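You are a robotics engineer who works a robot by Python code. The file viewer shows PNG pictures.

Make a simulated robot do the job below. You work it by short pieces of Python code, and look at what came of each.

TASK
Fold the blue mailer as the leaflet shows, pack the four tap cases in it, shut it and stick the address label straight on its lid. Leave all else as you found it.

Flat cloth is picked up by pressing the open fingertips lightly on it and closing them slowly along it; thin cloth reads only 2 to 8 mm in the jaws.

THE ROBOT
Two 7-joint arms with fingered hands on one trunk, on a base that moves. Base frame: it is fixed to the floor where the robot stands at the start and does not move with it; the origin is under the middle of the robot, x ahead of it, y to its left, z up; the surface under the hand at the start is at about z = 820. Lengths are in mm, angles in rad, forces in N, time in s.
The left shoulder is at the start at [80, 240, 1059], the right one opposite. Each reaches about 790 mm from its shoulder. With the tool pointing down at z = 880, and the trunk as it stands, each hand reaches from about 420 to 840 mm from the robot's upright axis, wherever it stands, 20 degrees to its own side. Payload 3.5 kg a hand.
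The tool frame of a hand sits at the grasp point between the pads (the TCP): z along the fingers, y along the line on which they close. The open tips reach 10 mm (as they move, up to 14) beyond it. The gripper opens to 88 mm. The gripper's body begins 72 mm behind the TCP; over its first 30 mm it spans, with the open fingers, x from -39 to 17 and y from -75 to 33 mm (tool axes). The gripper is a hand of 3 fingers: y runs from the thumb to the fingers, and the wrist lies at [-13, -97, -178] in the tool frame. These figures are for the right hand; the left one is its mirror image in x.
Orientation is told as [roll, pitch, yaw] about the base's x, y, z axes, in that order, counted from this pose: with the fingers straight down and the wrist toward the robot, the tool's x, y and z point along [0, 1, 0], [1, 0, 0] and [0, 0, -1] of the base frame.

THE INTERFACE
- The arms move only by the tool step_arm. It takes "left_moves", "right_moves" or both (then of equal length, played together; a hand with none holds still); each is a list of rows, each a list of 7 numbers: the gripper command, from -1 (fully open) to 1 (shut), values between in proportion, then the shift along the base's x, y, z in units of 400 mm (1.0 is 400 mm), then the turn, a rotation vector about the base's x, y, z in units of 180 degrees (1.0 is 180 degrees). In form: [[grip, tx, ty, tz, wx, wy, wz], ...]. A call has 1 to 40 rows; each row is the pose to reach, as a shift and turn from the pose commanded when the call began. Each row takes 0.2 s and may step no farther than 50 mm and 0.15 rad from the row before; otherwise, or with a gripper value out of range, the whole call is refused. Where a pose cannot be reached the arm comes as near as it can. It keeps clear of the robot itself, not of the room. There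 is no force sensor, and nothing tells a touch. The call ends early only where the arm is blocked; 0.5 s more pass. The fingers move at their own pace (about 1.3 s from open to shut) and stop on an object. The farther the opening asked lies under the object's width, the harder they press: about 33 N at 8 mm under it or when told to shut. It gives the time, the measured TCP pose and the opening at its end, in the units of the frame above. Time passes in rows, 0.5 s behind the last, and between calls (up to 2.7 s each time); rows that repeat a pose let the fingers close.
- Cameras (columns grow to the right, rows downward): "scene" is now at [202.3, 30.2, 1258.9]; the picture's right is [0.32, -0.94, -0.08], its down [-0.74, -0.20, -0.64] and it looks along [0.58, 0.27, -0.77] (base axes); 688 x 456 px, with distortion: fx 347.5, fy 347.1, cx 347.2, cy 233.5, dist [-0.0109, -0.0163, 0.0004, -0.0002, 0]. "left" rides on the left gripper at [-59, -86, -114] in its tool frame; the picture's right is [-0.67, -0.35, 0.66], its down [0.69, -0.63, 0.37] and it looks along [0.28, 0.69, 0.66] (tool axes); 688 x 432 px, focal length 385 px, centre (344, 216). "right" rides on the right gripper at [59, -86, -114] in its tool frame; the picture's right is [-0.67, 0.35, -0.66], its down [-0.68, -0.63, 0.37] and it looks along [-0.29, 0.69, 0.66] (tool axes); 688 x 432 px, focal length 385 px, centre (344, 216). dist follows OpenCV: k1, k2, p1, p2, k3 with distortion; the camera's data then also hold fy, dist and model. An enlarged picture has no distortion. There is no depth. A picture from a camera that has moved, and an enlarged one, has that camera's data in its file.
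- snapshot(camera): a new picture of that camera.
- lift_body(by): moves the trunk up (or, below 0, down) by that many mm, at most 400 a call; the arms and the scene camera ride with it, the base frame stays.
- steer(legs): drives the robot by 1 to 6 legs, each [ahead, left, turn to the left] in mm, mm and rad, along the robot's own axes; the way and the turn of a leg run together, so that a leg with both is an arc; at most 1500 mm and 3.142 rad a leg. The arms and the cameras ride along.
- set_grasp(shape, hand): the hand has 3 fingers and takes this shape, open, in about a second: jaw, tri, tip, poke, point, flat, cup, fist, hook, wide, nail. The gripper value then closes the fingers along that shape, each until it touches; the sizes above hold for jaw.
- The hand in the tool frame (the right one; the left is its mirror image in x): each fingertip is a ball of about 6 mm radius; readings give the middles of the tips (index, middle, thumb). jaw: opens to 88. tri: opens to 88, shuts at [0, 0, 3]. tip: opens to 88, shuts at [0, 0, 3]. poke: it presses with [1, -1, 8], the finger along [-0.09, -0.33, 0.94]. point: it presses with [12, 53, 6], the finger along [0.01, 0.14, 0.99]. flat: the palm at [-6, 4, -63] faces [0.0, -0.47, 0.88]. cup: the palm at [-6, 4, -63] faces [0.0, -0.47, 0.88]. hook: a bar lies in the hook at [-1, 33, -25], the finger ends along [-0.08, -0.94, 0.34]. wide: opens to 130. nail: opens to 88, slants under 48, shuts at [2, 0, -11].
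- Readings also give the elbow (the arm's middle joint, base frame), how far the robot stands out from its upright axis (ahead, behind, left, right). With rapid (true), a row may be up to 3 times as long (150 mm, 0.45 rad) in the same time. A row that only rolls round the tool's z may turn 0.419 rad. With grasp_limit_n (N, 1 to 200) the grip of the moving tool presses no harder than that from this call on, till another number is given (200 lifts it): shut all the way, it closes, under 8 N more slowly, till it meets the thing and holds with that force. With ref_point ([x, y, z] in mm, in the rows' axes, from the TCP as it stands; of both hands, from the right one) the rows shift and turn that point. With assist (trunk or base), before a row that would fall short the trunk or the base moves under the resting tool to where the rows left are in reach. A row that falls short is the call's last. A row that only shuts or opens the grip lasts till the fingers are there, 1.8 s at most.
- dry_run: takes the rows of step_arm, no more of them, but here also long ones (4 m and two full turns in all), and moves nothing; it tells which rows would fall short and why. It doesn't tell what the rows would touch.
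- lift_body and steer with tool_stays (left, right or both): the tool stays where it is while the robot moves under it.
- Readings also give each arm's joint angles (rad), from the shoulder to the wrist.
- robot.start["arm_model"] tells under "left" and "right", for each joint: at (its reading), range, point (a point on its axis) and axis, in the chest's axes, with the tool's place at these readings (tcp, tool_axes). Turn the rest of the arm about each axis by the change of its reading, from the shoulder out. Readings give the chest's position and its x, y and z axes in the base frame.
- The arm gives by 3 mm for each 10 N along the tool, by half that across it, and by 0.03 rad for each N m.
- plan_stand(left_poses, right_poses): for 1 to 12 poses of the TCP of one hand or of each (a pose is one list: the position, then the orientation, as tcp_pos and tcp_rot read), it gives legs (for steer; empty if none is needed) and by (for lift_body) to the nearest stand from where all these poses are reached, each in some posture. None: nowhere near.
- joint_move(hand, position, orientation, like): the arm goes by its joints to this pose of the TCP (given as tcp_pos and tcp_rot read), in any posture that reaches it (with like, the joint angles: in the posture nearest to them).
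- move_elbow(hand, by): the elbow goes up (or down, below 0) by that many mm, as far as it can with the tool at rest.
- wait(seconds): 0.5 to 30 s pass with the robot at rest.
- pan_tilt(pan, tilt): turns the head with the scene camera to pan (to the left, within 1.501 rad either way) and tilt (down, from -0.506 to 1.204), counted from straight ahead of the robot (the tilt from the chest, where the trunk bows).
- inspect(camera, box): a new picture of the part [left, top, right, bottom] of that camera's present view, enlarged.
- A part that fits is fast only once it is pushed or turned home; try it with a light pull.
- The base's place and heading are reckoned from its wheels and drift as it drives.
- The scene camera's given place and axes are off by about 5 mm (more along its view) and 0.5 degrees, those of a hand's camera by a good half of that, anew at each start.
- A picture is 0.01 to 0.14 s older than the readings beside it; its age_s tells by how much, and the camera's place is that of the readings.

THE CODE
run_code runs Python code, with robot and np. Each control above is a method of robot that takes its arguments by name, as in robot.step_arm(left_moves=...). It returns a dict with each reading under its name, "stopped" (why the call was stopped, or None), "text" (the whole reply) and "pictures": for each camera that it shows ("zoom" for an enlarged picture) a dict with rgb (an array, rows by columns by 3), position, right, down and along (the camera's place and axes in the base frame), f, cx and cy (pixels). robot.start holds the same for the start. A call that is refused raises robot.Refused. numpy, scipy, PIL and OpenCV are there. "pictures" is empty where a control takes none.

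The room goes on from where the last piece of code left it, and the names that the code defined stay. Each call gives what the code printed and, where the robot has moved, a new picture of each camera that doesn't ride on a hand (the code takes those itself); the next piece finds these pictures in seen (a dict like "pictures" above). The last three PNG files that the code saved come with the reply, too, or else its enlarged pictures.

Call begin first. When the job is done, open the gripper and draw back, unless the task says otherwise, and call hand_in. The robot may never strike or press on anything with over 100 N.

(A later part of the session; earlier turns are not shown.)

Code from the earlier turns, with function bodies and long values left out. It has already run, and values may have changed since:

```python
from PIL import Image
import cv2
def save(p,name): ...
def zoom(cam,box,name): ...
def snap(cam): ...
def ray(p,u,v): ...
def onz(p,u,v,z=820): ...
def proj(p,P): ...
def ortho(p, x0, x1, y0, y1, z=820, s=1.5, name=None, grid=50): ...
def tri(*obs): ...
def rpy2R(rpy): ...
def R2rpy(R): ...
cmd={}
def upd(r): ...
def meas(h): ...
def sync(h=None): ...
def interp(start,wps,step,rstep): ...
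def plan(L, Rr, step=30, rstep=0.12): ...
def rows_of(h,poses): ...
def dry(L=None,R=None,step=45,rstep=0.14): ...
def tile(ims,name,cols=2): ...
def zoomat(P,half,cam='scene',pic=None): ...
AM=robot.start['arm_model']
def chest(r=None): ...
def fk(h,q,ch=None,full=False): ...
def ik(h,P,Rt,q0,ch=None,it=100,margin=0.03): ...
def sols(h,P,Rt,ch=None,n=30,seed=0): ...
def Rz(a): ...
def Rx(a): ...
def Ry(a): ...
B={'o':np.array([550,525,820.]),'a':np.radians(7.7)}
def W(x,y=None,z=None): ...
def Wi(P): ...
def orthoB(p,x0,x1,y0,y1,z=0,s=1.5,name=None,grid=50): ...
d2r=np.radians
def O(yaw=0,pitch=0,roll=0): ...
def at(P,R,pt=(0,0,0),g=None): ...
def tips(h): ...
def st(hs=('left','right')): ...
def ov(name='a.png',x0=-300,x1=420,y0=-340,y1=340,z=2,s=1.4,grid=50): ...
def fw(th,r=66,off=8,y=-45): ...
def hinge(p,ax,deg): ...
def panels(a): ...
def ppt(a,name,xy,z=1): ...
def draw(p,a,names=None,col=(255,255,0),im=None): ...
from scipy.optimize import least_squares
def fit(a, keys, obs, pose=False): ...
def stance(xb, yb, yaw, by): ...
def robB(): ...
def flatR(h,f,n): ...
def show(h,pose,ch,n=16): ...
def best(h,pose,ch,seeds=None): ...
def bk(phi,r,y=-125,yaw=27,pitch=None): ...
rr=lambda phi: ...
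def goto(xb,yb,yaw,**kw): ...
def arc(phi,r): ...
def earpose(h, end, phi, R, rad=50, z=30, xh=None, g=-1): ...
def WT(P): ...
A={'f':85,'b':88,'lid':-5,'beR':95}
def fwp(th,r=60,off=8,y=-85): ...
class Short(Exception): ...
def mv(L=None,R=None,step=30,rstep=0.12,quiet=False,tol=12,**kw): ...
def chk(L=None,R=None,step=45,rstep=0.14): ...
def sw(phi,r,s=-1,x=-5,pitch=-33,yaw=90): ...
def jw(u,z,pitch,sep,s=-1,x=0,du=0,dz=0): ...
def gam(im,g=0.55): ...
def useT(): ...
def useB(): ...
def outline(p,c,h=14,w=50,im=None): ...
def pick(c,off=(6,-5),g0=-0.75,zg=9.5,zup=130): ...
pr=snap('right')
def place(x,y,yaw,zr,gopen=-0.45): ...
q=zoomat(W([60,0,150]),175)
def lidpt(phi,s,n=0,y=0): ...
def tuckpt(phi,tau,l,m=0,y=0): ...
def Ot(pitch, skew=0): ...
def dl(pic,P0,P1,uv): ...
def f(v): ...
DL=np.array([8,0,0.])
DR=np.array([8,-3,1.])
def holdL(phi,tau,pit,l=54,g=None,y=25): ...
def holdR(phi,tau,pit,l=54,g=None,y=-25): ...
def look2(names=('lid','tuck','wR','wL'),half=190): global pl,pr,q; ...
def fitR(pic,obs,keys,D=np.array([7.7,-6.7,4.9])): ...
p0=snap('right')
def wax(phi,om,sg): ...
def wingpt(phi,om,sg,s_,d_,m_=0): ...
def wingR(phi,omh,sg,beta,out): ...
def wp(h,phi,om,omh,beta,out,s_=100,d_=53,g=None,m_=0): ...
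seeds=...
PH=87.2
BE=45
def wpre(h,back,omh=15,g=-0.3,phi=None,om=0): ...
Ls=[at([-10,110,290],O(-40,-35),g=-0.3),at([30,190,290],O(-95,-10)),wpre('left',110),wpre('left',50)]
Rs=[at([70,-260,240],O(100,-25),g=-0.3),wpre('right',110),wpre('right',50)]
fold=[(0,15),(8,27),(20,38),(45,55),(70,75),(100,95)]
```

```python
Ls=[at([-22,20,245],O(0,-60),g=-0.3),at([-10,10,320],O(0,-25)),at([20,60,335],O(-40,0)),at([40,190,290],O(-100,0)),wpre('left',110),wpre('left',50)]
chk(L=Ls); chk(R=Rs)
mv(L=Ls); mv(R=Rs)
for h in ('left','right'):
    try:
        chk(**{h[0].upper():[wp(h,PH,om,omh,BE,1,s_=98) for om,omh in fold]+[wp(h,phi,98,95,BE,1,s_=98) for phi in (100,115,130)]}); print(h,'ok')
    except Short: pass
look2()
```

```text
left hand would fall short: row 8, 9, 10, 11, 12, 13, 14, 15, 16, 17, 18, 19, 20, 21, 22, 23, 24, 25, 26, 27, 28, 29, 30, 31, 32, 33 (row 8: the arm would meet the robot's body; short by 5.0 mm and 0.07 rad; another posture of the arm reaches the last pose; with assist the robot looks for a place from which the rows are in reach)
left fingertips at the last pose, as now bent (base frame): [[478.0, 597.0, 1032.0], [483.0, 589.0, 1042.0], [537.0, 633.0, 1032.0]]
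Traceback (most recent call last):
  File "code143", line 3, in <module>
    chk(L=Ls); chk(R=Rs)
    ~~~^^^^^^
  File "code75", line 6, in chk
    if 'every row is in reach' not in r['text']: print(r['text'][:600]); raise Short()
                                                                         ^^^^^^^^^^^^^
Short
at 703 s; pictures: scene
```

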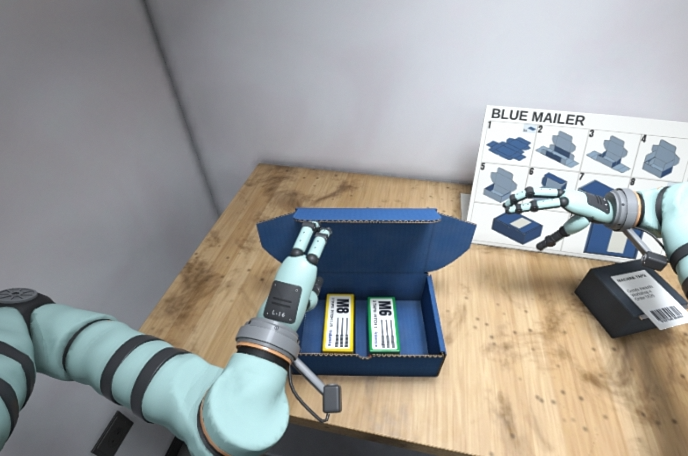

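```python
La=[at([-20,25,245],O(0,-62),g=-0.3),at([-5,25,310],O(0,-55)),at([70,25,330],O(0,-35)),at([120,40,335],O(-10,0))]
Lb=[at([100,130,335],O(-60,0)),at([70,210,290],O(-110,0)),wpre('left',110),wpre('left',50)]
chk(L=La); chk(R=Rs)
mv(L=La); chk(L=Lb); mv(L=Lb); mv(R=Rs)
for h in ('left','right'):
    try:
        chk(**{h[0].upper():[wp(h,PH,om,omh,BE,1,s_=98) for om,omh in fold]+[wp(h,phi,98,95,BE,1,s_=98) for phi in (100,115,130)]}); print(h,'ok')
    except Short: pass
look2()
```

```text
right hand would fall short: row 6, 7, 8, 9, 10, 11, 12, 13, 14, 15 (row 6: joint 5, 6 at its end (1 is at the shoulder); short by 4.0 mm and 0.157 rad; the last pose is in reach with the trunk moved by -50.0 mm; with assist the robot looks for a place from which the rows are in reach)
right fingertips at the last pose, as now bent (base frame): [[586.0, 234.0, 1033.0], [585.0, 245.0, 1042.0], [685.0, 243.0, 1032.0]]
Traceback (most recent call last):
  File "code144", line 4, in <module>
    chk(L=La); chk(R=Rs)
               ~~~^^^^^^
  File "code75", line 6, in chk
    if 'every row is in reach' not in r['text']: print(r['text'][:600]); raise Short()
                                                                         ^^^^^^^^^^^^^
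Short
at 703 s; pictures: scene
```

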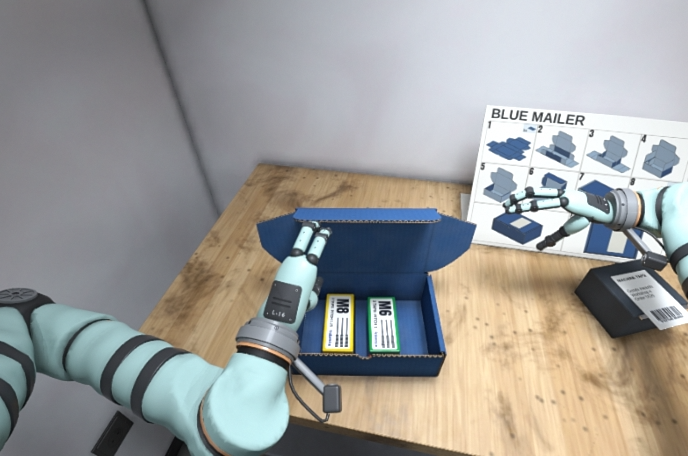

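```python
mv(L=La); mv(L=Lb[:2])
upd(robot.pan_tilt(pan=0.0,tilt=1.2))
p=snap('scene'); Image.fromarray(cv2.resize(gam(p['rgb']) if False else np.array(p['rgb']),None,fx=2,fy=2)).save('a.png')
useT(); print(robB()); useB()
```

```text
L B [120.7  39.4 335.3] err [ 0.7 -0.6  0.3] rerr [-0.4 -0.2  0.1] w 57.3 tips [[153.3, 28.8, 332.0], [155.6, 43.1, 332.2], [85.6, 44.9, 331.8]] elbB [-83. 219. 291.] q [1.34, 0.32, -0.21, 1.56, 1.56, -2.69, 1.68]
L B [ 70.9 210.5 290.6] err [0.9 0.5 0.6] rerr [-0.3  0.3 -0.1] w 57.3 tips [[54.7, 180.2, 287.4], [68.4, 175.4, 287.6], [82.5, 244.0, 287.1]] elbB [-119.  395.  328.] q [1.22, 0.95, -0.39, 1.29, 2.84, -2.48, -0.13]
[-536.5 -190.3    4.1]
at 711 s; pictures: scene, a.png
```

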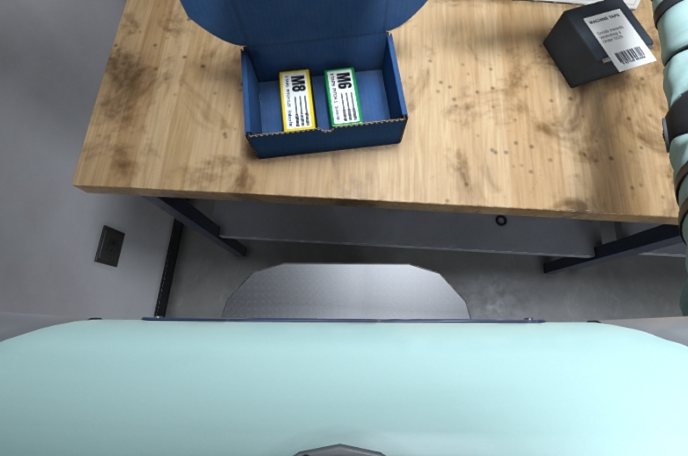

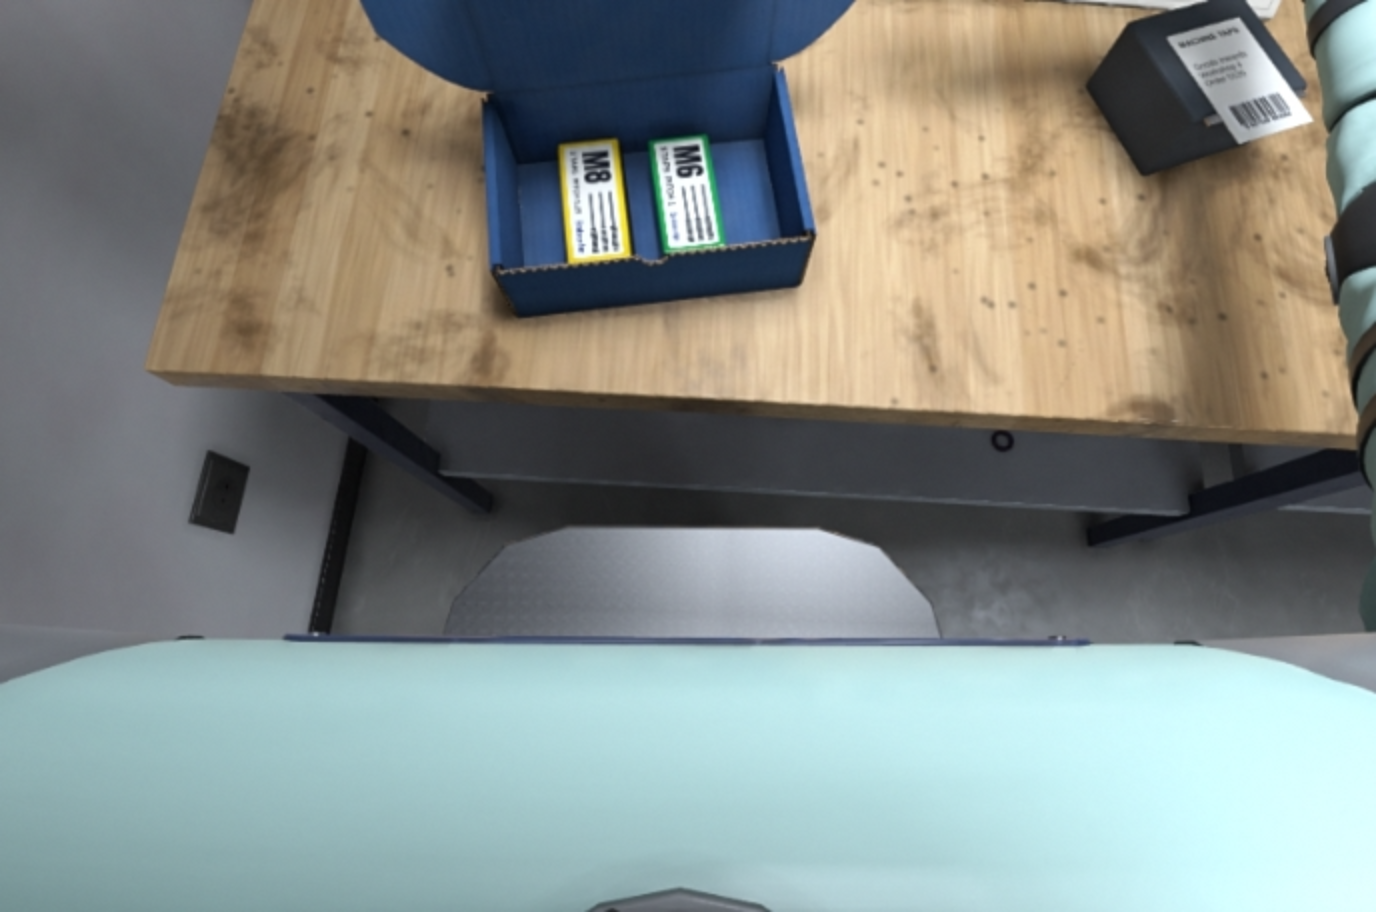

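```python
useT()
print('legs',Wi(onz(p,245,255,0)).round(),Wi(onz(p,546,272,0)).round())
for z in (150,200,250,300): print(z,'shelf',Wi(onz(p,345,244,z)).round(),Wi(onz(p,222,237,z)).round(),'base',Wi(onz(p,345,263,z)).round(),Wi(onz(p,410,264,z)).round(),Wi(onz(p,440,273,z)).round())
useB()
print(robot.start['text'][:1500])
seedsL=seeds
for xb,yaw,by in ((-467,0,100),(-450,0,100),(-450,0,50),(-435,0,100),(-435,0,150)):
    ch=stance(xb,0,yaw,by); o=[]
    for pose in [wpre('right',50),wpre('right',0),wp('right',87,45,55,45,1),wp('right',87,100,95,45,1),wp('right',130,98,95,45,1)]:
        b=best('right',pose,ch,seeds); o.append((round(float(b[0]),2),None if b[1] is None else b[1].round(1).tolist()))
    print(xb,by,[x[0] for x in o],o[0][1],o[-1][1])
```

```text
legs [-191.  239. -822.] [-176. -947. -822.]
150 shelf [-154. -155. -672.] [-159.  284. -672.] base [-222. -160. -672.] [-209. -387. -672.] [-233. -492. -672.]
200 shelf [-165. -157. -622.] [-170.  264. -622.] base [-230. -161. -622.] [-218. -378. -622.] [-242. -479. -622.]
250 shelf [-177. -158. -572.] [-182.  245. -572.] base [-239. -162. -572.] [-228. -370. -572.] [-250. -466. -572.]
300 shelf [-188. -159. -522.] [-193.  225. -522.] base [-248. -163. -522.] [-237. -361. -522.] [-258. -453. -522.]
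clock: 0.0
left_tcp_pos: [388.3, 403.6, 1105.8]
left_tcp_rot: [-0.001, -0.001, 0.0]
left_width: 87.8
left_shape: jaw
left_fingertips: [[-4.3, 48.6, 2.0], [8.9, 50.0, 3.3], [-0.3, -50.2, 1.6]]
left_joint angles: [-0.087, 1.655, 1.121, 2.051, 2.384, -2.047, 1.23]
left_elbow: [101.2, 539.6, 1104.0]
right_tcp_pos: [521.7, -403.2, 1056.2]
right_tcp_rot: [0.001, 0.001, 0.001]
right_width: 87.3
right_shape: jaw
right_fingertips: [[5.1, 48.2, 1.3], [-8.4, 50.0, 2.9], [-0.2, -49.7, 0.6]]
right_joint angles: [0.986, 1.737, -0.295, 1.824, 2.042, -1.602, 0.97]
right_elbow: [174.7, -524.5, 1129.5]
trunk travel left (down, up): [-150.0, 305.0]
robot x, y, heading: [0.8, -2.4, 0.004]
stands out: [584.0, 234.0, 605.0, 589.0]
chest position: [45.6, 0.3, 1067.7]
chest axes: [[0.9697, 0.0, -0.2445], [0.0, 1.0, -0.0001], [0.2445, 0.0001, 0.9697]]
head pan, tilt: [0.342, 0.642]
-467 100 [0.54, 0.64, 0.81, 0.38, 0.28] [1.5, 0.9, -1.4, 0.8, -1.4, 2.3, -0.6] [-0.0, 0.3, -0.4, 2.2, 0.5, -0.5, -1.5]
-450 100 [0.65, 0.75, 0.73, 0.32, 0.24] [1.5, 0.9, -1.3, 0.9, -1.3, 2.2, -0.4] [-0.1, 0.3, -0.4, 2.3, 0.5, -0.5, -1.5]
-450 50 [0.68, 0.81, 0.62, 0.22, 0.03] [1.6, 1.1, -1.3, 1.1, -1.2, 2.2, -0.3] [-0.0, 0.2, -0.3, 2.5, 0.6, -0.8, -1.4]
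-435 100 [0.72, 0.83, 0.66, 0.26, 0.2] [1.4, 1.0, -1.3, 1.1, -1.3, 2.1, -0.3] [-0.2, 0.3, -0.4, 2.3, 0.5, -0.5, -1.5]
-435 150 [0.66, 0.68, 0.82, 0.39, 0.43] [1.3, 0.8, -1.3, 0.8, -1.4, 2.2, -0.5] [-0.2, 0.3, -0.5, 2.1, 0.6, -0.3, -1.8]
at 711 s; pictures: none, as the robot has not moved
```

```python
rng=np.random.default_rng(0)
def sols(h,pose,ch,n=25):
    rg=np.array(AM[h]['range']); out=[]
    for i in range(n):
        q0=np.array([rng.uniform(0.5,1.6),rng.uniform(0.3,1.3),rng.uniform(-1.6,0.3),rng.uniform(0.7,1.8),rng.uniform(-2.6,2.6),rng.uniform(-2.6,2.6),rng.uniform(-2.6,2.6)])
        q,ok=ik(h,pose[0],pose[1],q0,ch,it=40)
        if ok: out.append((round(float(np.minimum(q-rg[:,0],rg[:,1]-q).min()),2),q.round(2).tolist(),Wi(fk(h,q,ch,True)[2][3]).round().tolist()))
    return sorted(out,reverse=True)
ch=chest()
for h in ('right','left'):
    for nm,pose in (('pre',wpre(h,40)),('45',wp(h,87,45,55,45,1)),('100',wp(h,87,100,95,45,1))):
        print(h,nm); seenb=set()
        for s_ in sols(h,pose,ch,16):
            k=(np.sign(s_[1][5]),np.sign(s_[1][6]))
            if k not in seenb: seenb.add(k); print('  ',s_)
```

```text
right pre
right 45
   (0.96, [1.1, 0.94, -0.82, 1.56, -1.42, 1.27, 0.83], [-227.0, -441.0, 289.0])
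   (0.59, [0.94, 0.76, -0.5, 1.55, 2.27, -1.55, -1.4], [-228.0, -414.0, 234.0])
   (0.03, [1.98, -0.3, 2.23, 1.56, 0.89, 2.83, -1.44], [-161.0, -84.0, 388.0])
right 100
   (0.49, [0.77, 0.48, -0.4, 2.02, 1.29, -1.58, -0.41], [-244.0, -354.0, 158.0])
   (0.46, [1.59, 1.07, -1.54, 2.05, 1.0, -0.61, 0.11], [-209.0, -433.0, 404.0])
   (0.37, [1.05, 0.88, -0.85, 2.04, -2.49, 1.09, 2.32], [-225.0, -430.0, 268.0])
   (0.06, [2.2, 0.87, -2.31, 2.04, 2.81, 0.35, -1.82], [-200.0, -349.0, 531.0])
left pre
   (0.8, [1.43, 1.09, -1.37, 1.05, -1.17, 2.06, -0.34], [-120.0, 403.0, 373.0])
left 45
   (0.7, [0.63, 0.89, -0.2, 1.81, -1.87, 1.55, 0.99], [-202.0, 436.0, 206.0])
   (0.61, [0.69, 1.07, -0.39, 1.82, 2.25, -1.32, -1.37], [-202.0, 462.0, 248.0])
   (0.11, [2.11, 1.25, -2.45, 1.83, 0.21, 0.71, -0.04], [-165.0, 413.0, 503.0])
left 100
   (0.29, [0.54, 0.06, 0.06, 2.23, 1.23, -2.16, -0.46], [-239.0, 231.0, 89.0])
   (0.27, [0.86, 1.09, -0.72, 2.25, 1.14, -1.16, 0.01], [-177.0, 451.0, 274.0])
   (0.27, [0.85, 1.08, -0.7, 2.24, 1.15, -1.18, 0.0], [-177.0, 450.0, 270.0])
   (0.14, [0.7, 0.89, -0.48, 2.24, -2.72, 1.39, 2.24], [-189.0, 426.0, 210.0])
   (0.05, [2.3, 1.03, -2.52, 2.24, 2.8, 0.56, -1.86], [-152.0, 347.0, 550.0])
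at 711 s; pictures: none, as the robot has not moved
```

```python
def bestb(h,pose,ch):
    rg=np.array(AM[h]['range']); b=(-1,None)
    for q3 in (-0.3,-0.8,-1.3):
        for q5,q6,q7 in ((2.2,-1.5,-1.4),(2.6,-2.0,-2.2)):
            q,ok=ik(h,pose[0],pose[1],[0.7-0.6*q3,0.9,q3,1.3,q5,q6,q7],ch,it=40)
            if ok and q[5]<0.3:
                m=np.minimum(q-rg[:,0],rg[:,1]-q).min()
                if m>b[0]: b=(round(float(m),2),q.round(1).tolist())
    return b
for xb,yaw,by in ((-467,0,100),(-455,0,50)):
    ch=stance(xb,0,yaw,by)
    for be in (30,45,60):
        BE=be
        print(xb,by,be,[bestb('right',wpre('right',35,omh),ch) for omh in (20,30,40)])
BE=45
```

```text
-467 100 30 [(-1, None), (0.08, [0.9, 0.8, -0.3, 1.2, 2.8, -2.1, -1.8]), (0.28, [0.8, 0.8, -0.3, 1.4, 2.6, -1.8, -1.8])]
-467 100 45 [(-1, None), (0.07, [1.1, 0.8, -0.5, 1.1, 2.8, -2.2, -1.6]), (0.25, [1.0, 0.8, -0.4, 1.3, 2.6, -1.9, -1.5])]
-467 100 60 [(-1, None), (0.03, [1.2, 0.7, -0.5, 1.0, 2.8, -2.5, -1.2]), (0.17, [1.2, 0.8, -0.6, 1.2, 2.7, -2.1, -1.3])]
-455 50 30 [(-1, None), (0.07, [0.9, 0.7, -0.0, 1.4, 2.8, -2.2, -1.4]), (0.22, [0.8, 0.9, -0.2, 1.6, 2.6, -1.8, -1.6])]
-455 50 45 [(-1, None), (-1, None), (0.17, [1.0, 1.0, -0.4, 1.5, 2.7, -1.9, -1.4])]
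-455 50 60 [(-1, None), (-1, None), (0.07, [1.2, 0.9, -0.5, 1.4, 2.8, -2.2, -1.1])]
at 711 s; pictures: none, as the robot has not moved
```

```python
upd(robot.pan_tilt(pan=0.05,tilt=0.72))
Rs=[at([20,-320,260],O(90,-25),g=-0.3)]
chk(R=Rs); mv(R=Rs)
r=upd(robot.steer(legs=[[0,0,float(d2r(4.6))]])); print(r['stopped'],robB()); sync(); st()
q=zoomat(W([40,0,130]),175)
Image.fromarray(cv2.resize(draw(q,A,['f','lid','tuck','wL','wR']),None,fx=2,fy=2)).save('a.png')
```

```text
R B [  22.3 -319.7  258.4] err [ 2.3  0.3 -1.6] rerr [ 0.3 -0.3 -0. ] w 57.4 tips [[17.8, -286.4, 270.1], [31.4, -287.7, 270.6], [21.7, -350.2, 240.3]] elbB [-237. -440.  280.] q [1.02, 0.88, -0.18, 1.1, 2.86, -2.3, -0.38]
None [-467.5   12.8   -2. ]
L B [ 53.8 253.7 290.9] err [0. 0. 0.] rerr [0. 0. 0.] w 57.3 tips [[40.2, 222.2, 287.7], [54.2, 218.5, 287.9], [62.6, 288.1, 287.3]] elbB [-151.  421.  329.] q [1.21, 0.94, -0.39, 1.28, 2.83, -2.48, -0.13]
R B [  47.2 -278.7  259.8] err [0. 0. 0.] rerr [0. 0. 0.] w 57.4 tips [[39.6, -246.4, 272.7], [53.6, -246.0, 271.9], [49.1, -309.2, 241.8]] elbB [-197. -422.  283.] q [1.02, 0.88, -0.19, 1.1, 2.87, -2.3, -0.38]
at 716 s; pictures: scene, a.png
```

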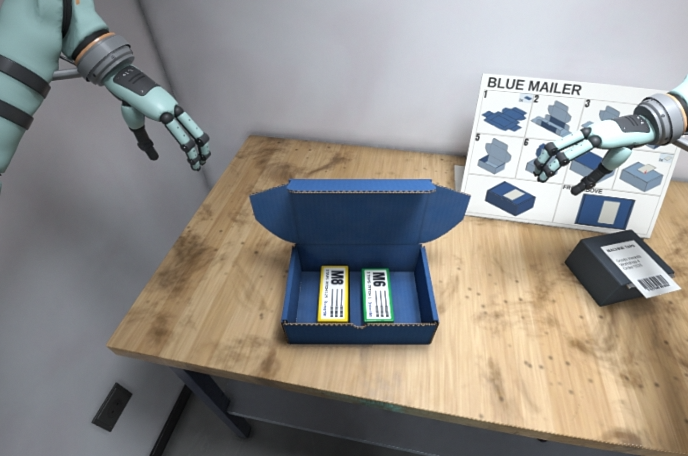

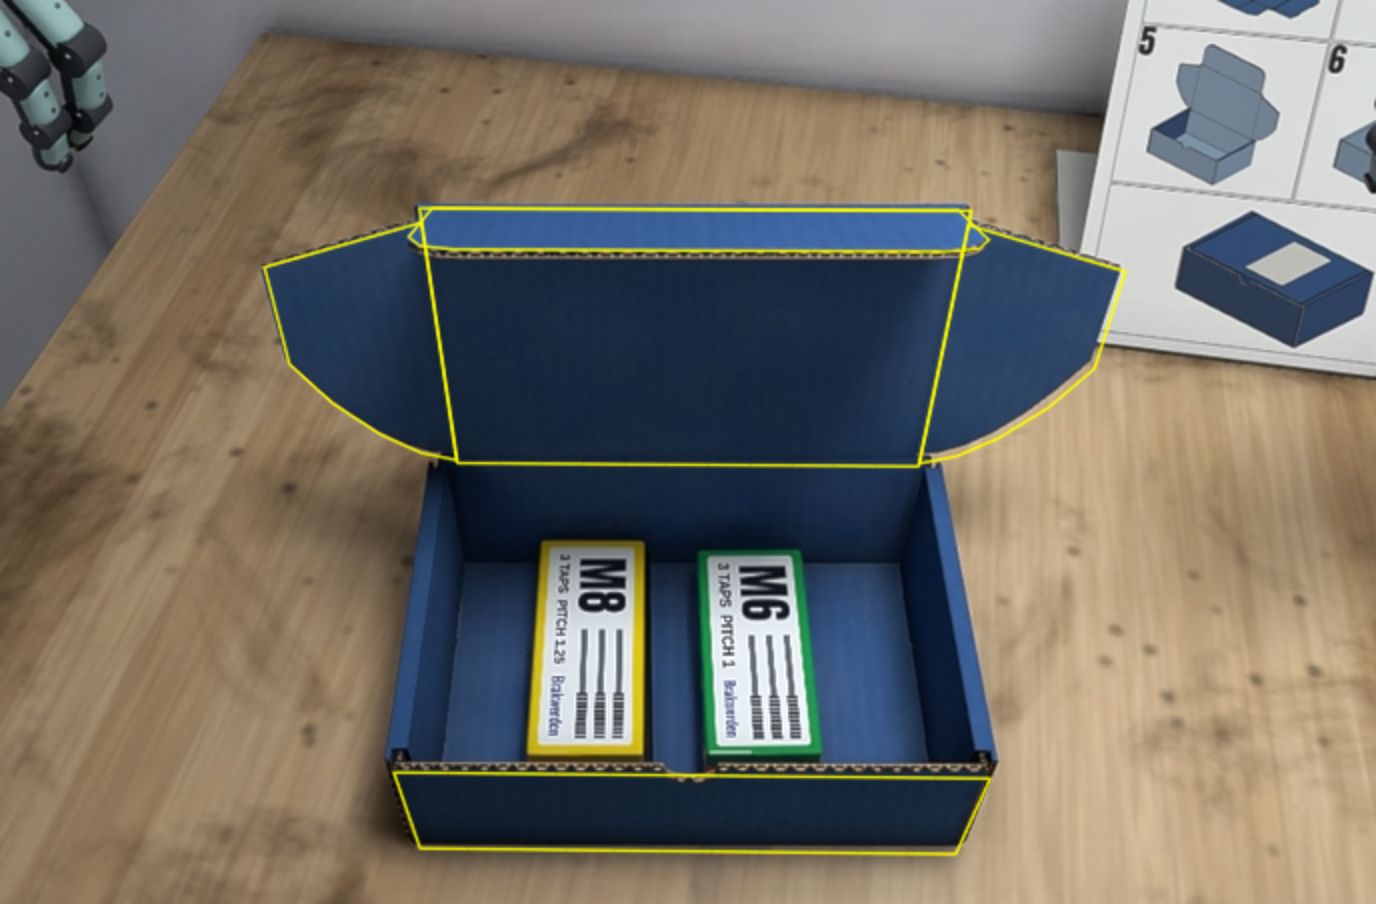

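```python
fold=[(10,42),(25,48),(45,60),(70,78),(100,95)]
LA=[at([40,225,265],O(-110,0)@Ry(d2r(0)),g=-0.3),wpre('left',80,45),wpre('left',45,42)]
RA=[at([40,-225,255],O(105,-5),g=-0.3),wpre('right',80,45),wpre('right',45,42)]
for h,Aq in (('left',LA),('right',RA)):
    try:
        chk(**{h[0].upper():Aq+[wpre(h,0,40)]+[wp(h,PH,om,omh,BE,1,s_=98) for om,omh in fold]+[wp(h,phi,98,95,BE,1,s_=98) for phi in (100,115,130)]}); print(h,'ok')
    except Short: pass
```

```text
left ok
right ok
at 716 s; pictures: scene
```

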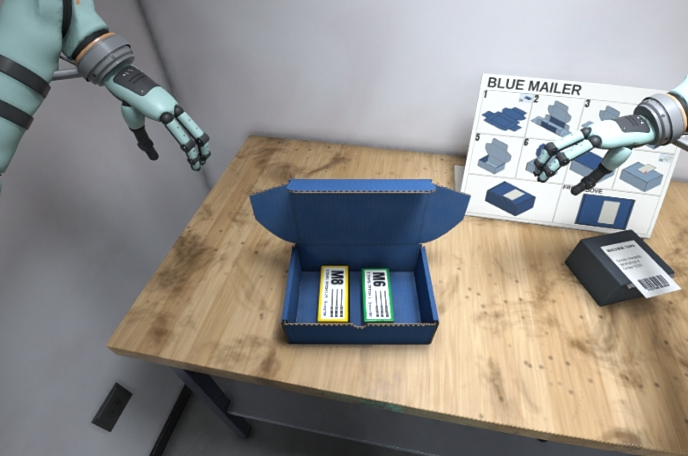

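```python
mv(L=LA,R=RA,step=25)
pr=snap('right'); pl=snap('left'); q=zoomat(W([50,0,160]),230)
def drawD(pic,D,names):
    o=B['o'].copy(); B['o']=W(D); im=draw(pic,A,names); B['o']=o; return im
tile([drawD(pl,DL,['lid','wL','tuck']),drawD(pr,DR,['lid','wR','tuck']),q['rgb']],'a.png',2)
```

```text
L B [ 70.1 185.3 211.5] err [-0.6 -1.4  0.6] rerr [ 0.1 -0.1  0.1] w 57.3 tips [[44.1, 163.2, 206.8], [51.4, 155.9, 216.9], [97.6, 207.7, 207.5]] elbB [-173.  366.  196.] q [0.85, 0.55, 0.07, 1.47, 2.5, -2.4, -1.05]
R B [  70.9 -189.5  211.4] err [ 0.1  0.2 -0.5] rerr [ 0.1  0.1 -0.1] w 57.6 tips [[43.3, -167.2, 207.8], [51.4, -160.4, 217.0], [98.1, -211.8, 207.1]] elbB [-187. -351.  210.] q [0.93, 0.55, 0.03, 1.34, 2.54, -2.44, -1.1]
at 719 s; pictures: scene, a.png
```

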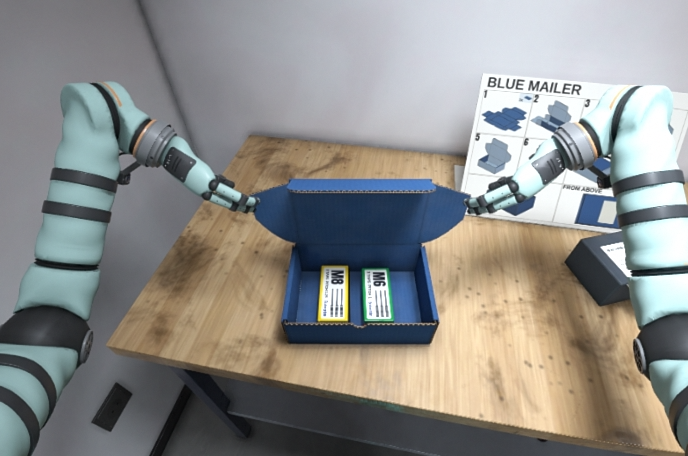

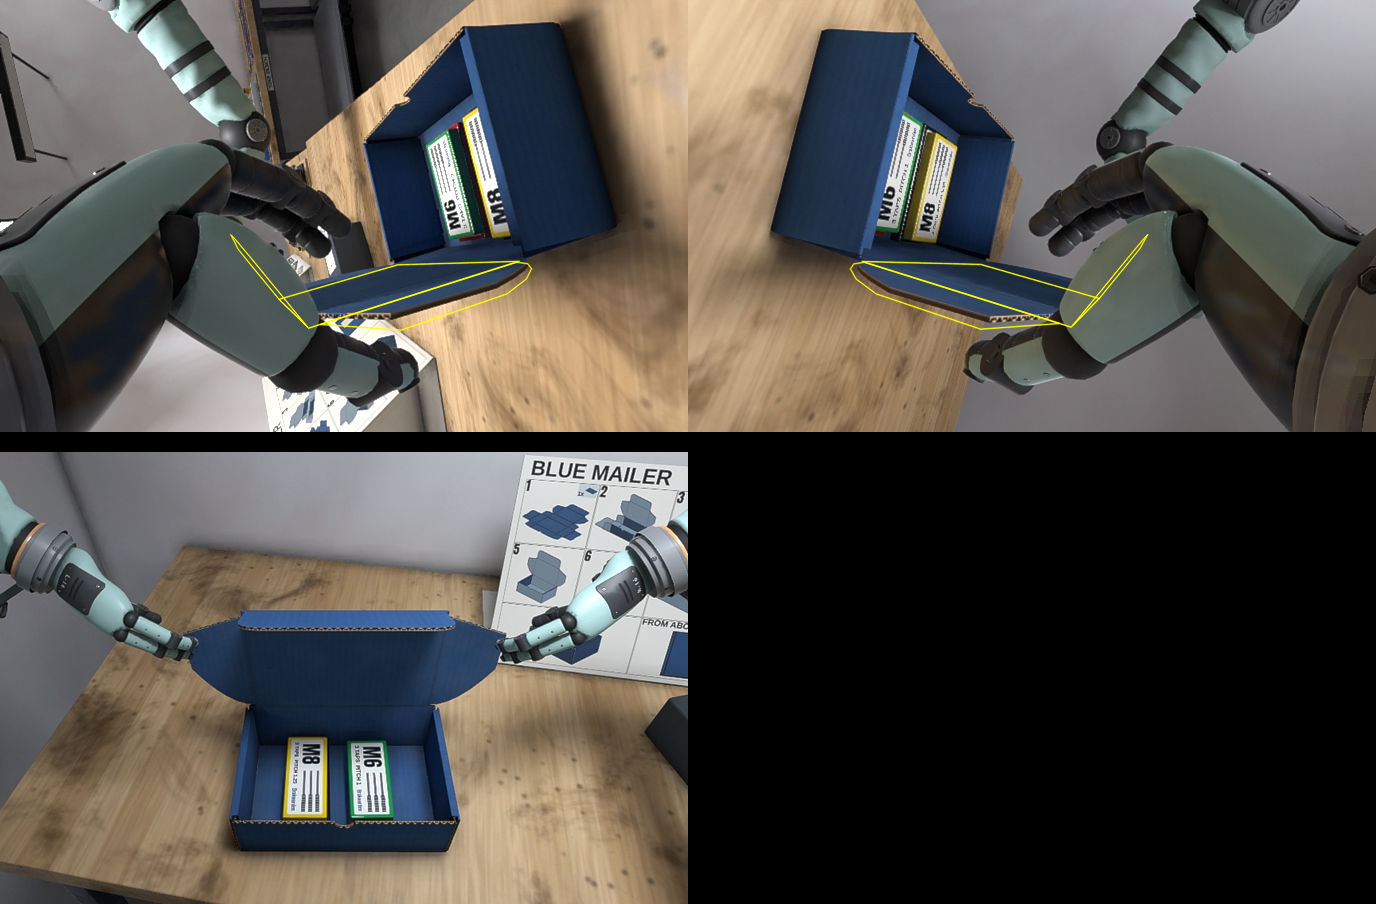

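```python
def fitD(pic,pts):
    def f(v): return np.concatenate([proj(pic,W(np.array(P,float)+v))[0]-uv for P,uv in pts])
    s=least_squares(f,[0,0,0.]); print(s.x,s.fun); return s.x
dl_=fitD(pl,[((-77,120,78),(466,27)),((-77,120,0),(558,23)),((77,120,0),(616,228)),((77,120,78),(524,256)),(ppt(A,'wL',(270,176)),(390,317)),((-79,-117,78),(365,143))])
dr_=fitD(pr,[((-77,-120,78),(227,34)),((-77,-120,0),(135,30)),((77,-120,0),(84,231)),((77,-120,78),(174,257)),(ppt(A,'wR',(270,-176)),(302,319)),((-79,117,78),(325,139))])
```

```text
[ 3.4 -1.5  3. ] [ 0.9  1.5  1.  -0.  -1.3  0.6 -1.4 -4.6  0.8  3.1 -0.8 -4.1]
[4.5 3.1 3.1] [-0.7  1.7  0.9 -0.1 -1.5  0.1 -1.  -3.8  1.4  0.8  0.2  1.9]
at 719 s; pictures: none, as the robot has not moved
```

```python
DL=np.array([3.5,-1,2]); DR=np.array([4.5,1,2.])
def both(seq,**kw):
    return mv(L=[wp('left',phi,om,omh,be,1,s_=98,d_=52) for phi,om,omh,be in seq],R=[wp('right',phi,om,omh,be,1,s_=98,d_=52) for phi,om,omh,be in seq],**kw)
both([(PH,2,38,45)],step=10)
mv(L=[(None,None,0.3),(None,None,0.7),(None,None,1)],R=[(None,None,0.3),(None,None,0.7),(None,None,1)],grasp_limit_n=25); upd(robot.wait(seconds=0.6)); st()
def look3(half=200,c=(30,0,140),names=('lid','tuck','wL','wR')):
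    global pr,pl,q
    pr=snap('right'); pl=snap('left'); q=zoomat(W(list(c)),half)
    tile([pl['rgb'],pr['rgb'],q['rgb'],draw(q,A,names)],'a.png',2)
look3()
```

```text
L B [ 83.6 159.1 178.4] err [-0.7 -2.  -1.8] rerr [-0.  -0.1 -0.2] w 57.3 tips [[56.0, 139.0, 173.8], [62.8, 131.2, 184.0], [112.7, 179.4, 174.3]] elbB [-163.  338.  186.] q [0.88, 0.46, 0.05, 1.34, 2.44, -2.43, -1.16]
R B [  86.1 -162.   178.8] err [ 0.9 -0.9 -1.4] rerr [-0.1 -0.1 -0.1] w 57.6 tips [[57.1, -141.7, 175.1], [64.7, -134.4, 184.3], [114.9, -182.3, 174.6]] elbB [-172. -323.  207.] q [0.97, 0.47, -0.01, 1.2, 2.46, -2.43, -1.25]
L B [ 82.6 159.9 181.1] err [-1.7 -1.2  0.9] rerr [-0.1  0.  -0.3] w 7.3 tips [[78.2, 160.4, 176.4], [80.7, 147.9, 184.8], [88.8, 163.0, 180.5]] elbB [-163.  338.  192.] q [0.88, 0.47, 0.05, 1.34, 2.44, -2.43, -1.16]
R B [  85.1 -160.9  180.9] err [-0.1  0.2  0.7] rerr [-0.   0.1  0.2] w 7.5 tips [[81.0, -161.1, 176.9], [83.1, -149.7, 186.2], [90.8, -163.6, 181.8]] elbB [-170. -324.  210.] q [0.97, 0.47, -0.02, 1.19, 2.47, -2.43, -1.25]
L B [ 82.7 160.  181. ] err [-1.5 -1.2  0.8] rerr [-0.1  0.  -0.3] w 7.1 tips [[78.3, 160.4, 176.3], [80.5, 149.4, 184.1], [88.2, 162.5, 179.6]] elbB [-163.  338.  192.] q [0.88, 0.47, 0.05, 1.34, 2.44, -2.43, -1.16]
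R B [  85.3 -161.   180.9] err [0.  0.1 0.7] rerr [-0.   0.1  0.2] w 7.5 tips [[81.2, -161.2, 176.9], [83.3, -149.7, 186.2], [91.0, -163.7, 181.8]] elbB [-171. -323.  212.] q [0.97, 0.47, -0.02, 1.19, 2.47, -2.43, -1.25]
at 724 s; pictures: scene, a.png
```

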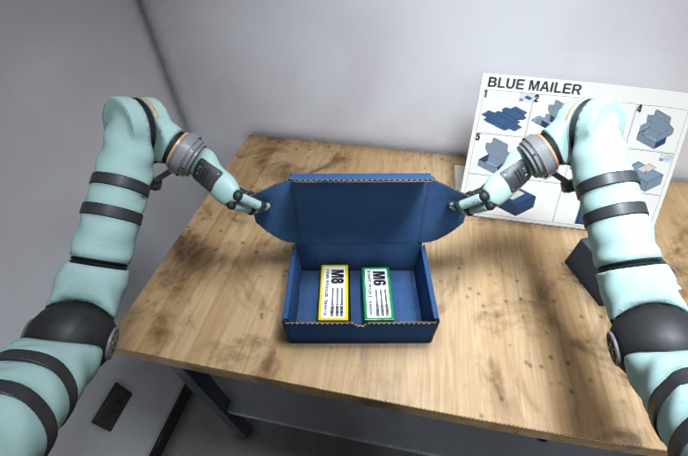

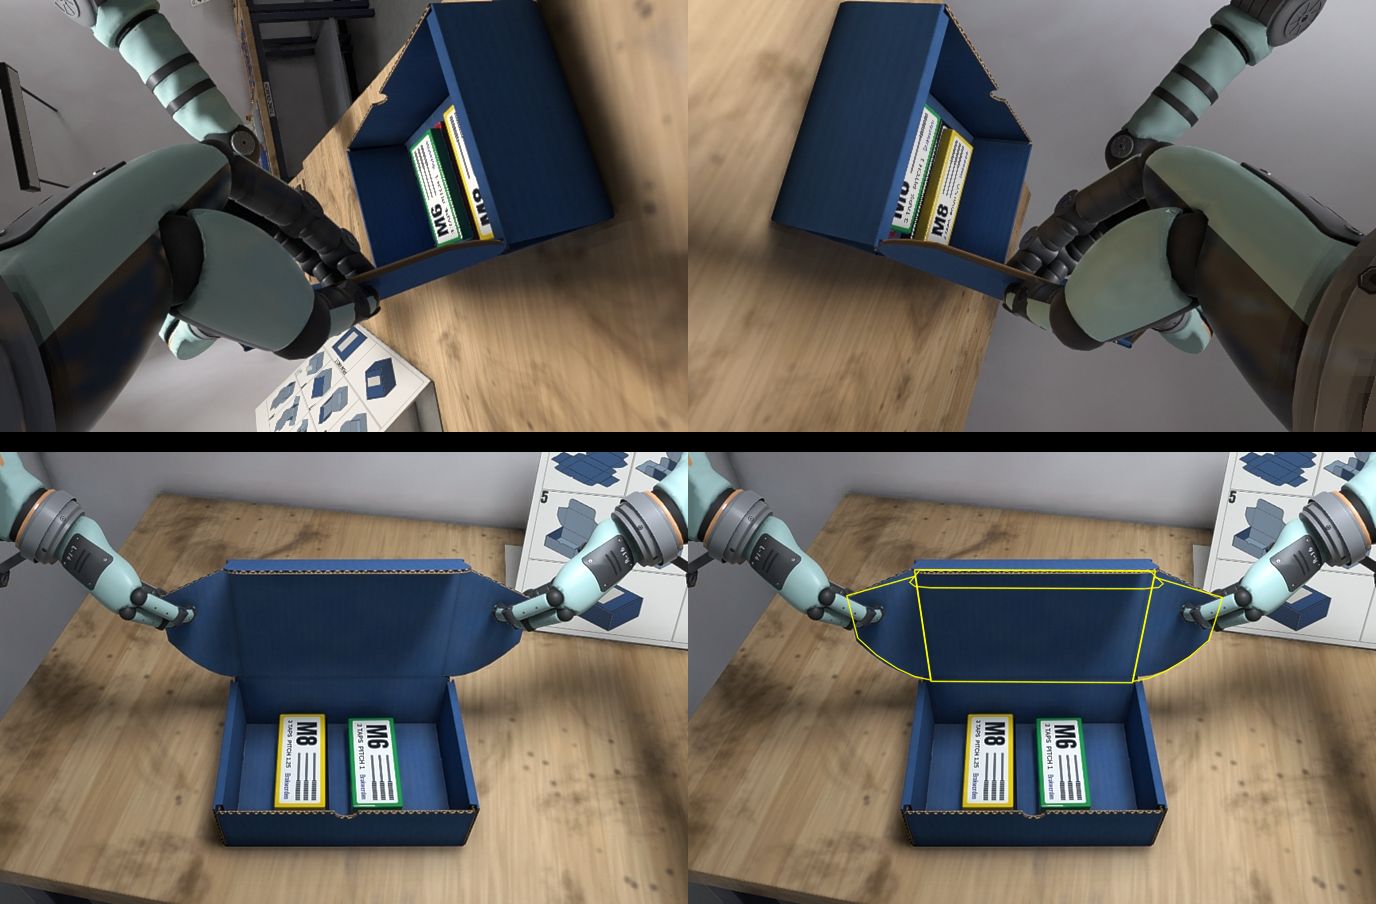

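```python
def both(seq,d_=53.5,**kw):
    return mv(L=[wp('left',phi,om,omh,be,1,s_=98,d_=d_) for phi,om,omh,be in seq],R=[wp('right',phi,om,omh,be,1,s_=98,d_=d_) for phi,om,omh,be in seq],**kw)
both([(82,20,42,45),(83,32,50,45),(84,45,58,45)],step=6,rstep=0.05)
both([(85,55,66,45),(86,67,75,45)],step=6,rstep=0.05)
A.update(lid=86-87.7,wL=65,wR=65); look3()
```

```text
L B [ 52.8 146.  182.4] err [-0.7 -0.5 -1.3] rerr [-0.1 -0.1  0. ] w 5.5 tips [[48.1, 145.1, 179.2], [55.3, 136.3, 186.9], [57.2, 151.5, 180.7]] elbB [-204.  330.  143.] q [0.71, 0.38, 0.11, 1.75, 2.1, -2.21, -0.88]
R B [  56.9 -146.1  183.4] err [ 2.3  0.4 -0.3] rerr [ 0.3  0.1 -0. ] w 6.6 tips [[52.7, -144.8, 179.6], [59.7, -137.0, 188.8], [59.7, -151.0, 181.0]] elbB [-215. -328.  162.] q [0.77, 0.42, 0.04, 1.64, 2.14, -2.15, -0.98]
L B [ 38.9 128.6 182.8] err [ 0.6 -0.4 -0.7] rerr [ 0.2 -0.2  0.3] w 5.2 tips [[35.2, 126.3, 178.7], [45.2, 120.9, 187.6], [40.8, 135.6, 181.5]] elbB [-235.  300.  115.] q [0.61, 0.25, 0.09, 2.02, 1.71, -2.11, -0.69]
R B [  39.5 -129.8  183.4] err [ 0.2 -0.8 -0.1] rerr [ 0.4 -0.1 -0.3] w 6.3 tips [[35.9, -128.0, 180.3], [45.2, -122.5, 188.4], [40.7, -135.4, 181.2]] elbB [-240. -311.  126.] q [0.65, 0.33, 0.02, 1.93, 1.76, -2.0, -0.78]
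at 729 s; pictures: scene, a.png
```

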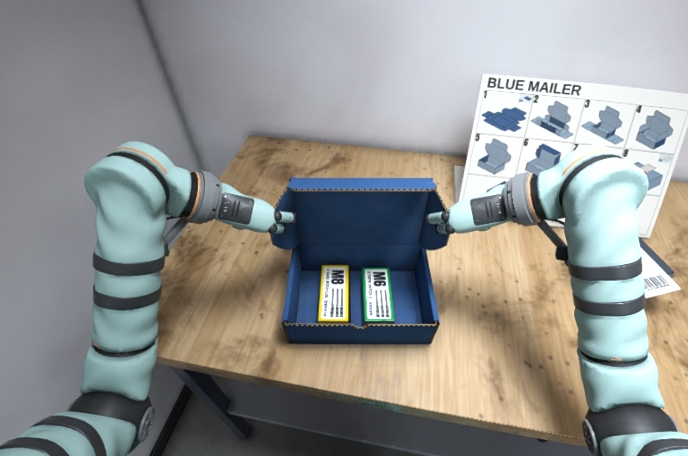

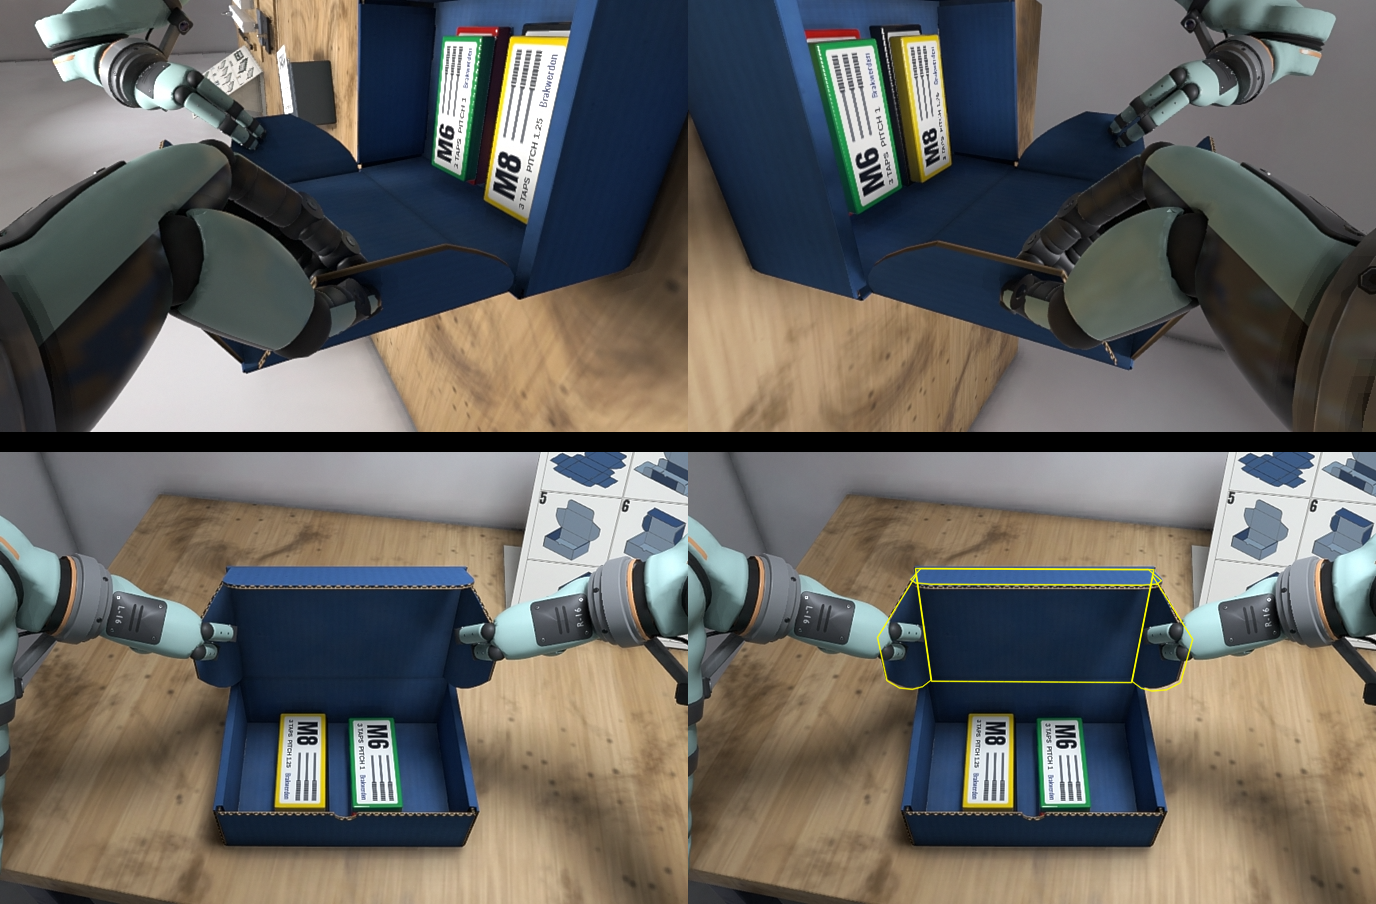

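```python
for h in ('left','right'):
    r=upd(robot.move_elbow(hand=h,by=110)); print(r['stopped'])
st()
both([(87,78,83,45),(88,90,91,45),(90,101,97,45)],step=6,rstep=0.05)
A.update(lid=90-87.7,wL=100,wR=100); look3()
```

```text
None
None
L B [ 38.1 128.8 181.6] err [-0.3 -0.2 -1.9] rerr [-0.1 -0.2 -0.1] w 5.4 tips [[34.7, 126.7, 178.6], [44.0, 121.8, 186.3], [39.8, 134.6, 180.4]] elbB [-223.  452.  217.] q [0.72, 0.92, -0.42, 2.03, 1.71, -1.24, -0.81]
R B [  40.6 -128.7  183.4] err [ 1.3  0.3 -0.1] rerr [ 0.1 -0.  -0.1] w 5.5 tips [[37.0, -127.0, 180.3], [46.7, -121.4, 187.7], [41.9, -134.3, 181.2]] elbB [-241. -437.  235.] q [0.79, 0.92, -0.49, 1.94, 1.8, -1.2, -0.92]
L B [ 27.   96.  179.6] err [-0.9 -1.  -0.5] rerr [-0.2 -0.3  0.1] w 4.4 tips [[25.7, 92.7, 174.4], [34.3, 92.8, 185.2], [25.8, 101.4, 178.9]] elbB [-209.  416.  195.] q [0.73, 0.77, -0.55, 2.23, 1.08, -1.42, -0.1]
R B [ 30.6 -98.7 180.7] err [ 1.7 -1.7  0.6] rerr [ 0.2  0.1 -0.4] w 5.4 tips [[28.5, -95.6, 176.3], [38.4, -94.0, 186.9], [29.2, -106.1, 178.6]] elbB [-230. -413.  208.] q [0.78, 0.8, -0.59, 2.17, 1.14, -1.32, -0.19]
at 733 s; pictures: scene, a.png
```

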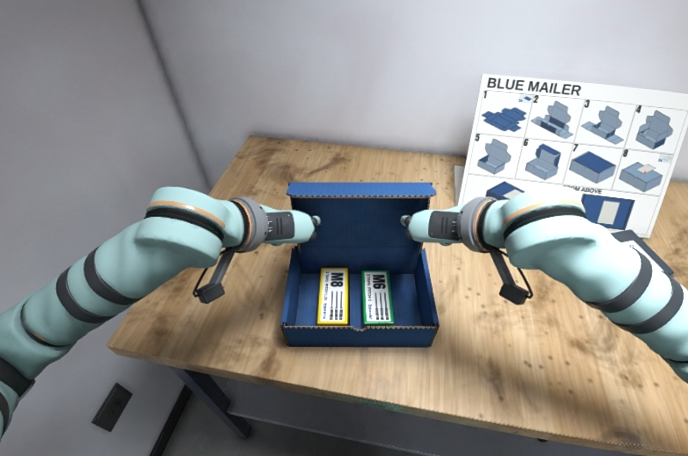

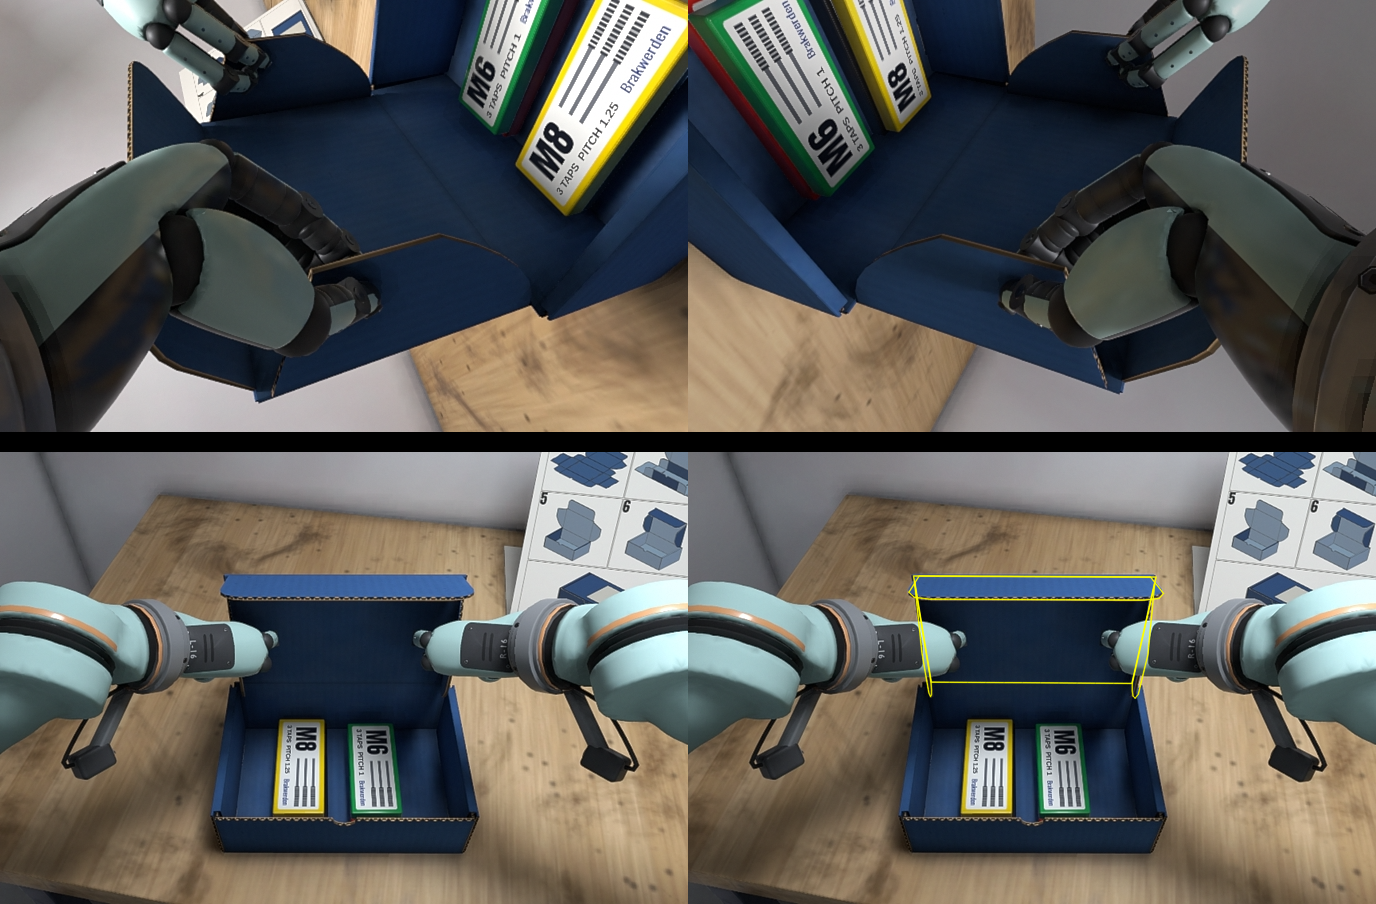

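```python
def both(seq,d_=53.5,s_=97,chk_=False,**kw):
    L=[wp('left',phi,om,omh,be,1,s_=s_,d_=d_) for phi,om,omh,be in seq];R=[wp('right',phi,om,omh,be,1,s_=s_,d_=d_) for phi,om,omh,be in seq]
    return chk(L=L,R=R) if chk_ else mv(L=L,R=R,**kw)
both([(100,100,96,45),(110,99,95,45),(120,99,94,45),(132,98,93,45)],chk_=True)
both([(96,100,96,45),(103,100,96,45),(110,99,95,45),(116,99,95,45)],step=7,rstep=0.05)
A.update(lid=116-87.7,wL=99,wR=99); look3(names=('f','lid','tuck','wL','wR'))
```

```text
L B [-11.9  98.6 145.7] err [-1.5 -0.3  0.7] rerr [ 0.  -0.3 -0.1] w 5.5 tips [[-12.2, 95.0, 140.7], [-7.3, 94.2, 153.3], [-12.3, 104.7, 145.3]] elbB [-315.  424.  125.] q [0.32, 0.71, -0.64, 2.37, 0.24, -0.95, -0.37]
R B [  -9.3 -100.   147.2] err [ 0.1 -1.   2.2] rerr [ 0.3  0.1 -0.2] w 4.9 tips [[-9.3, -96.9, 142.2], [-4.7, -95.9, 156.2], [-9.3, -107.4, 144.8]] elbB [-340. -414.  133.] q [0.35, 0.73, -0.62, 2.33, 0.35, -0.86, -0.47]
at 736 s; pictures: scene, a.png
```

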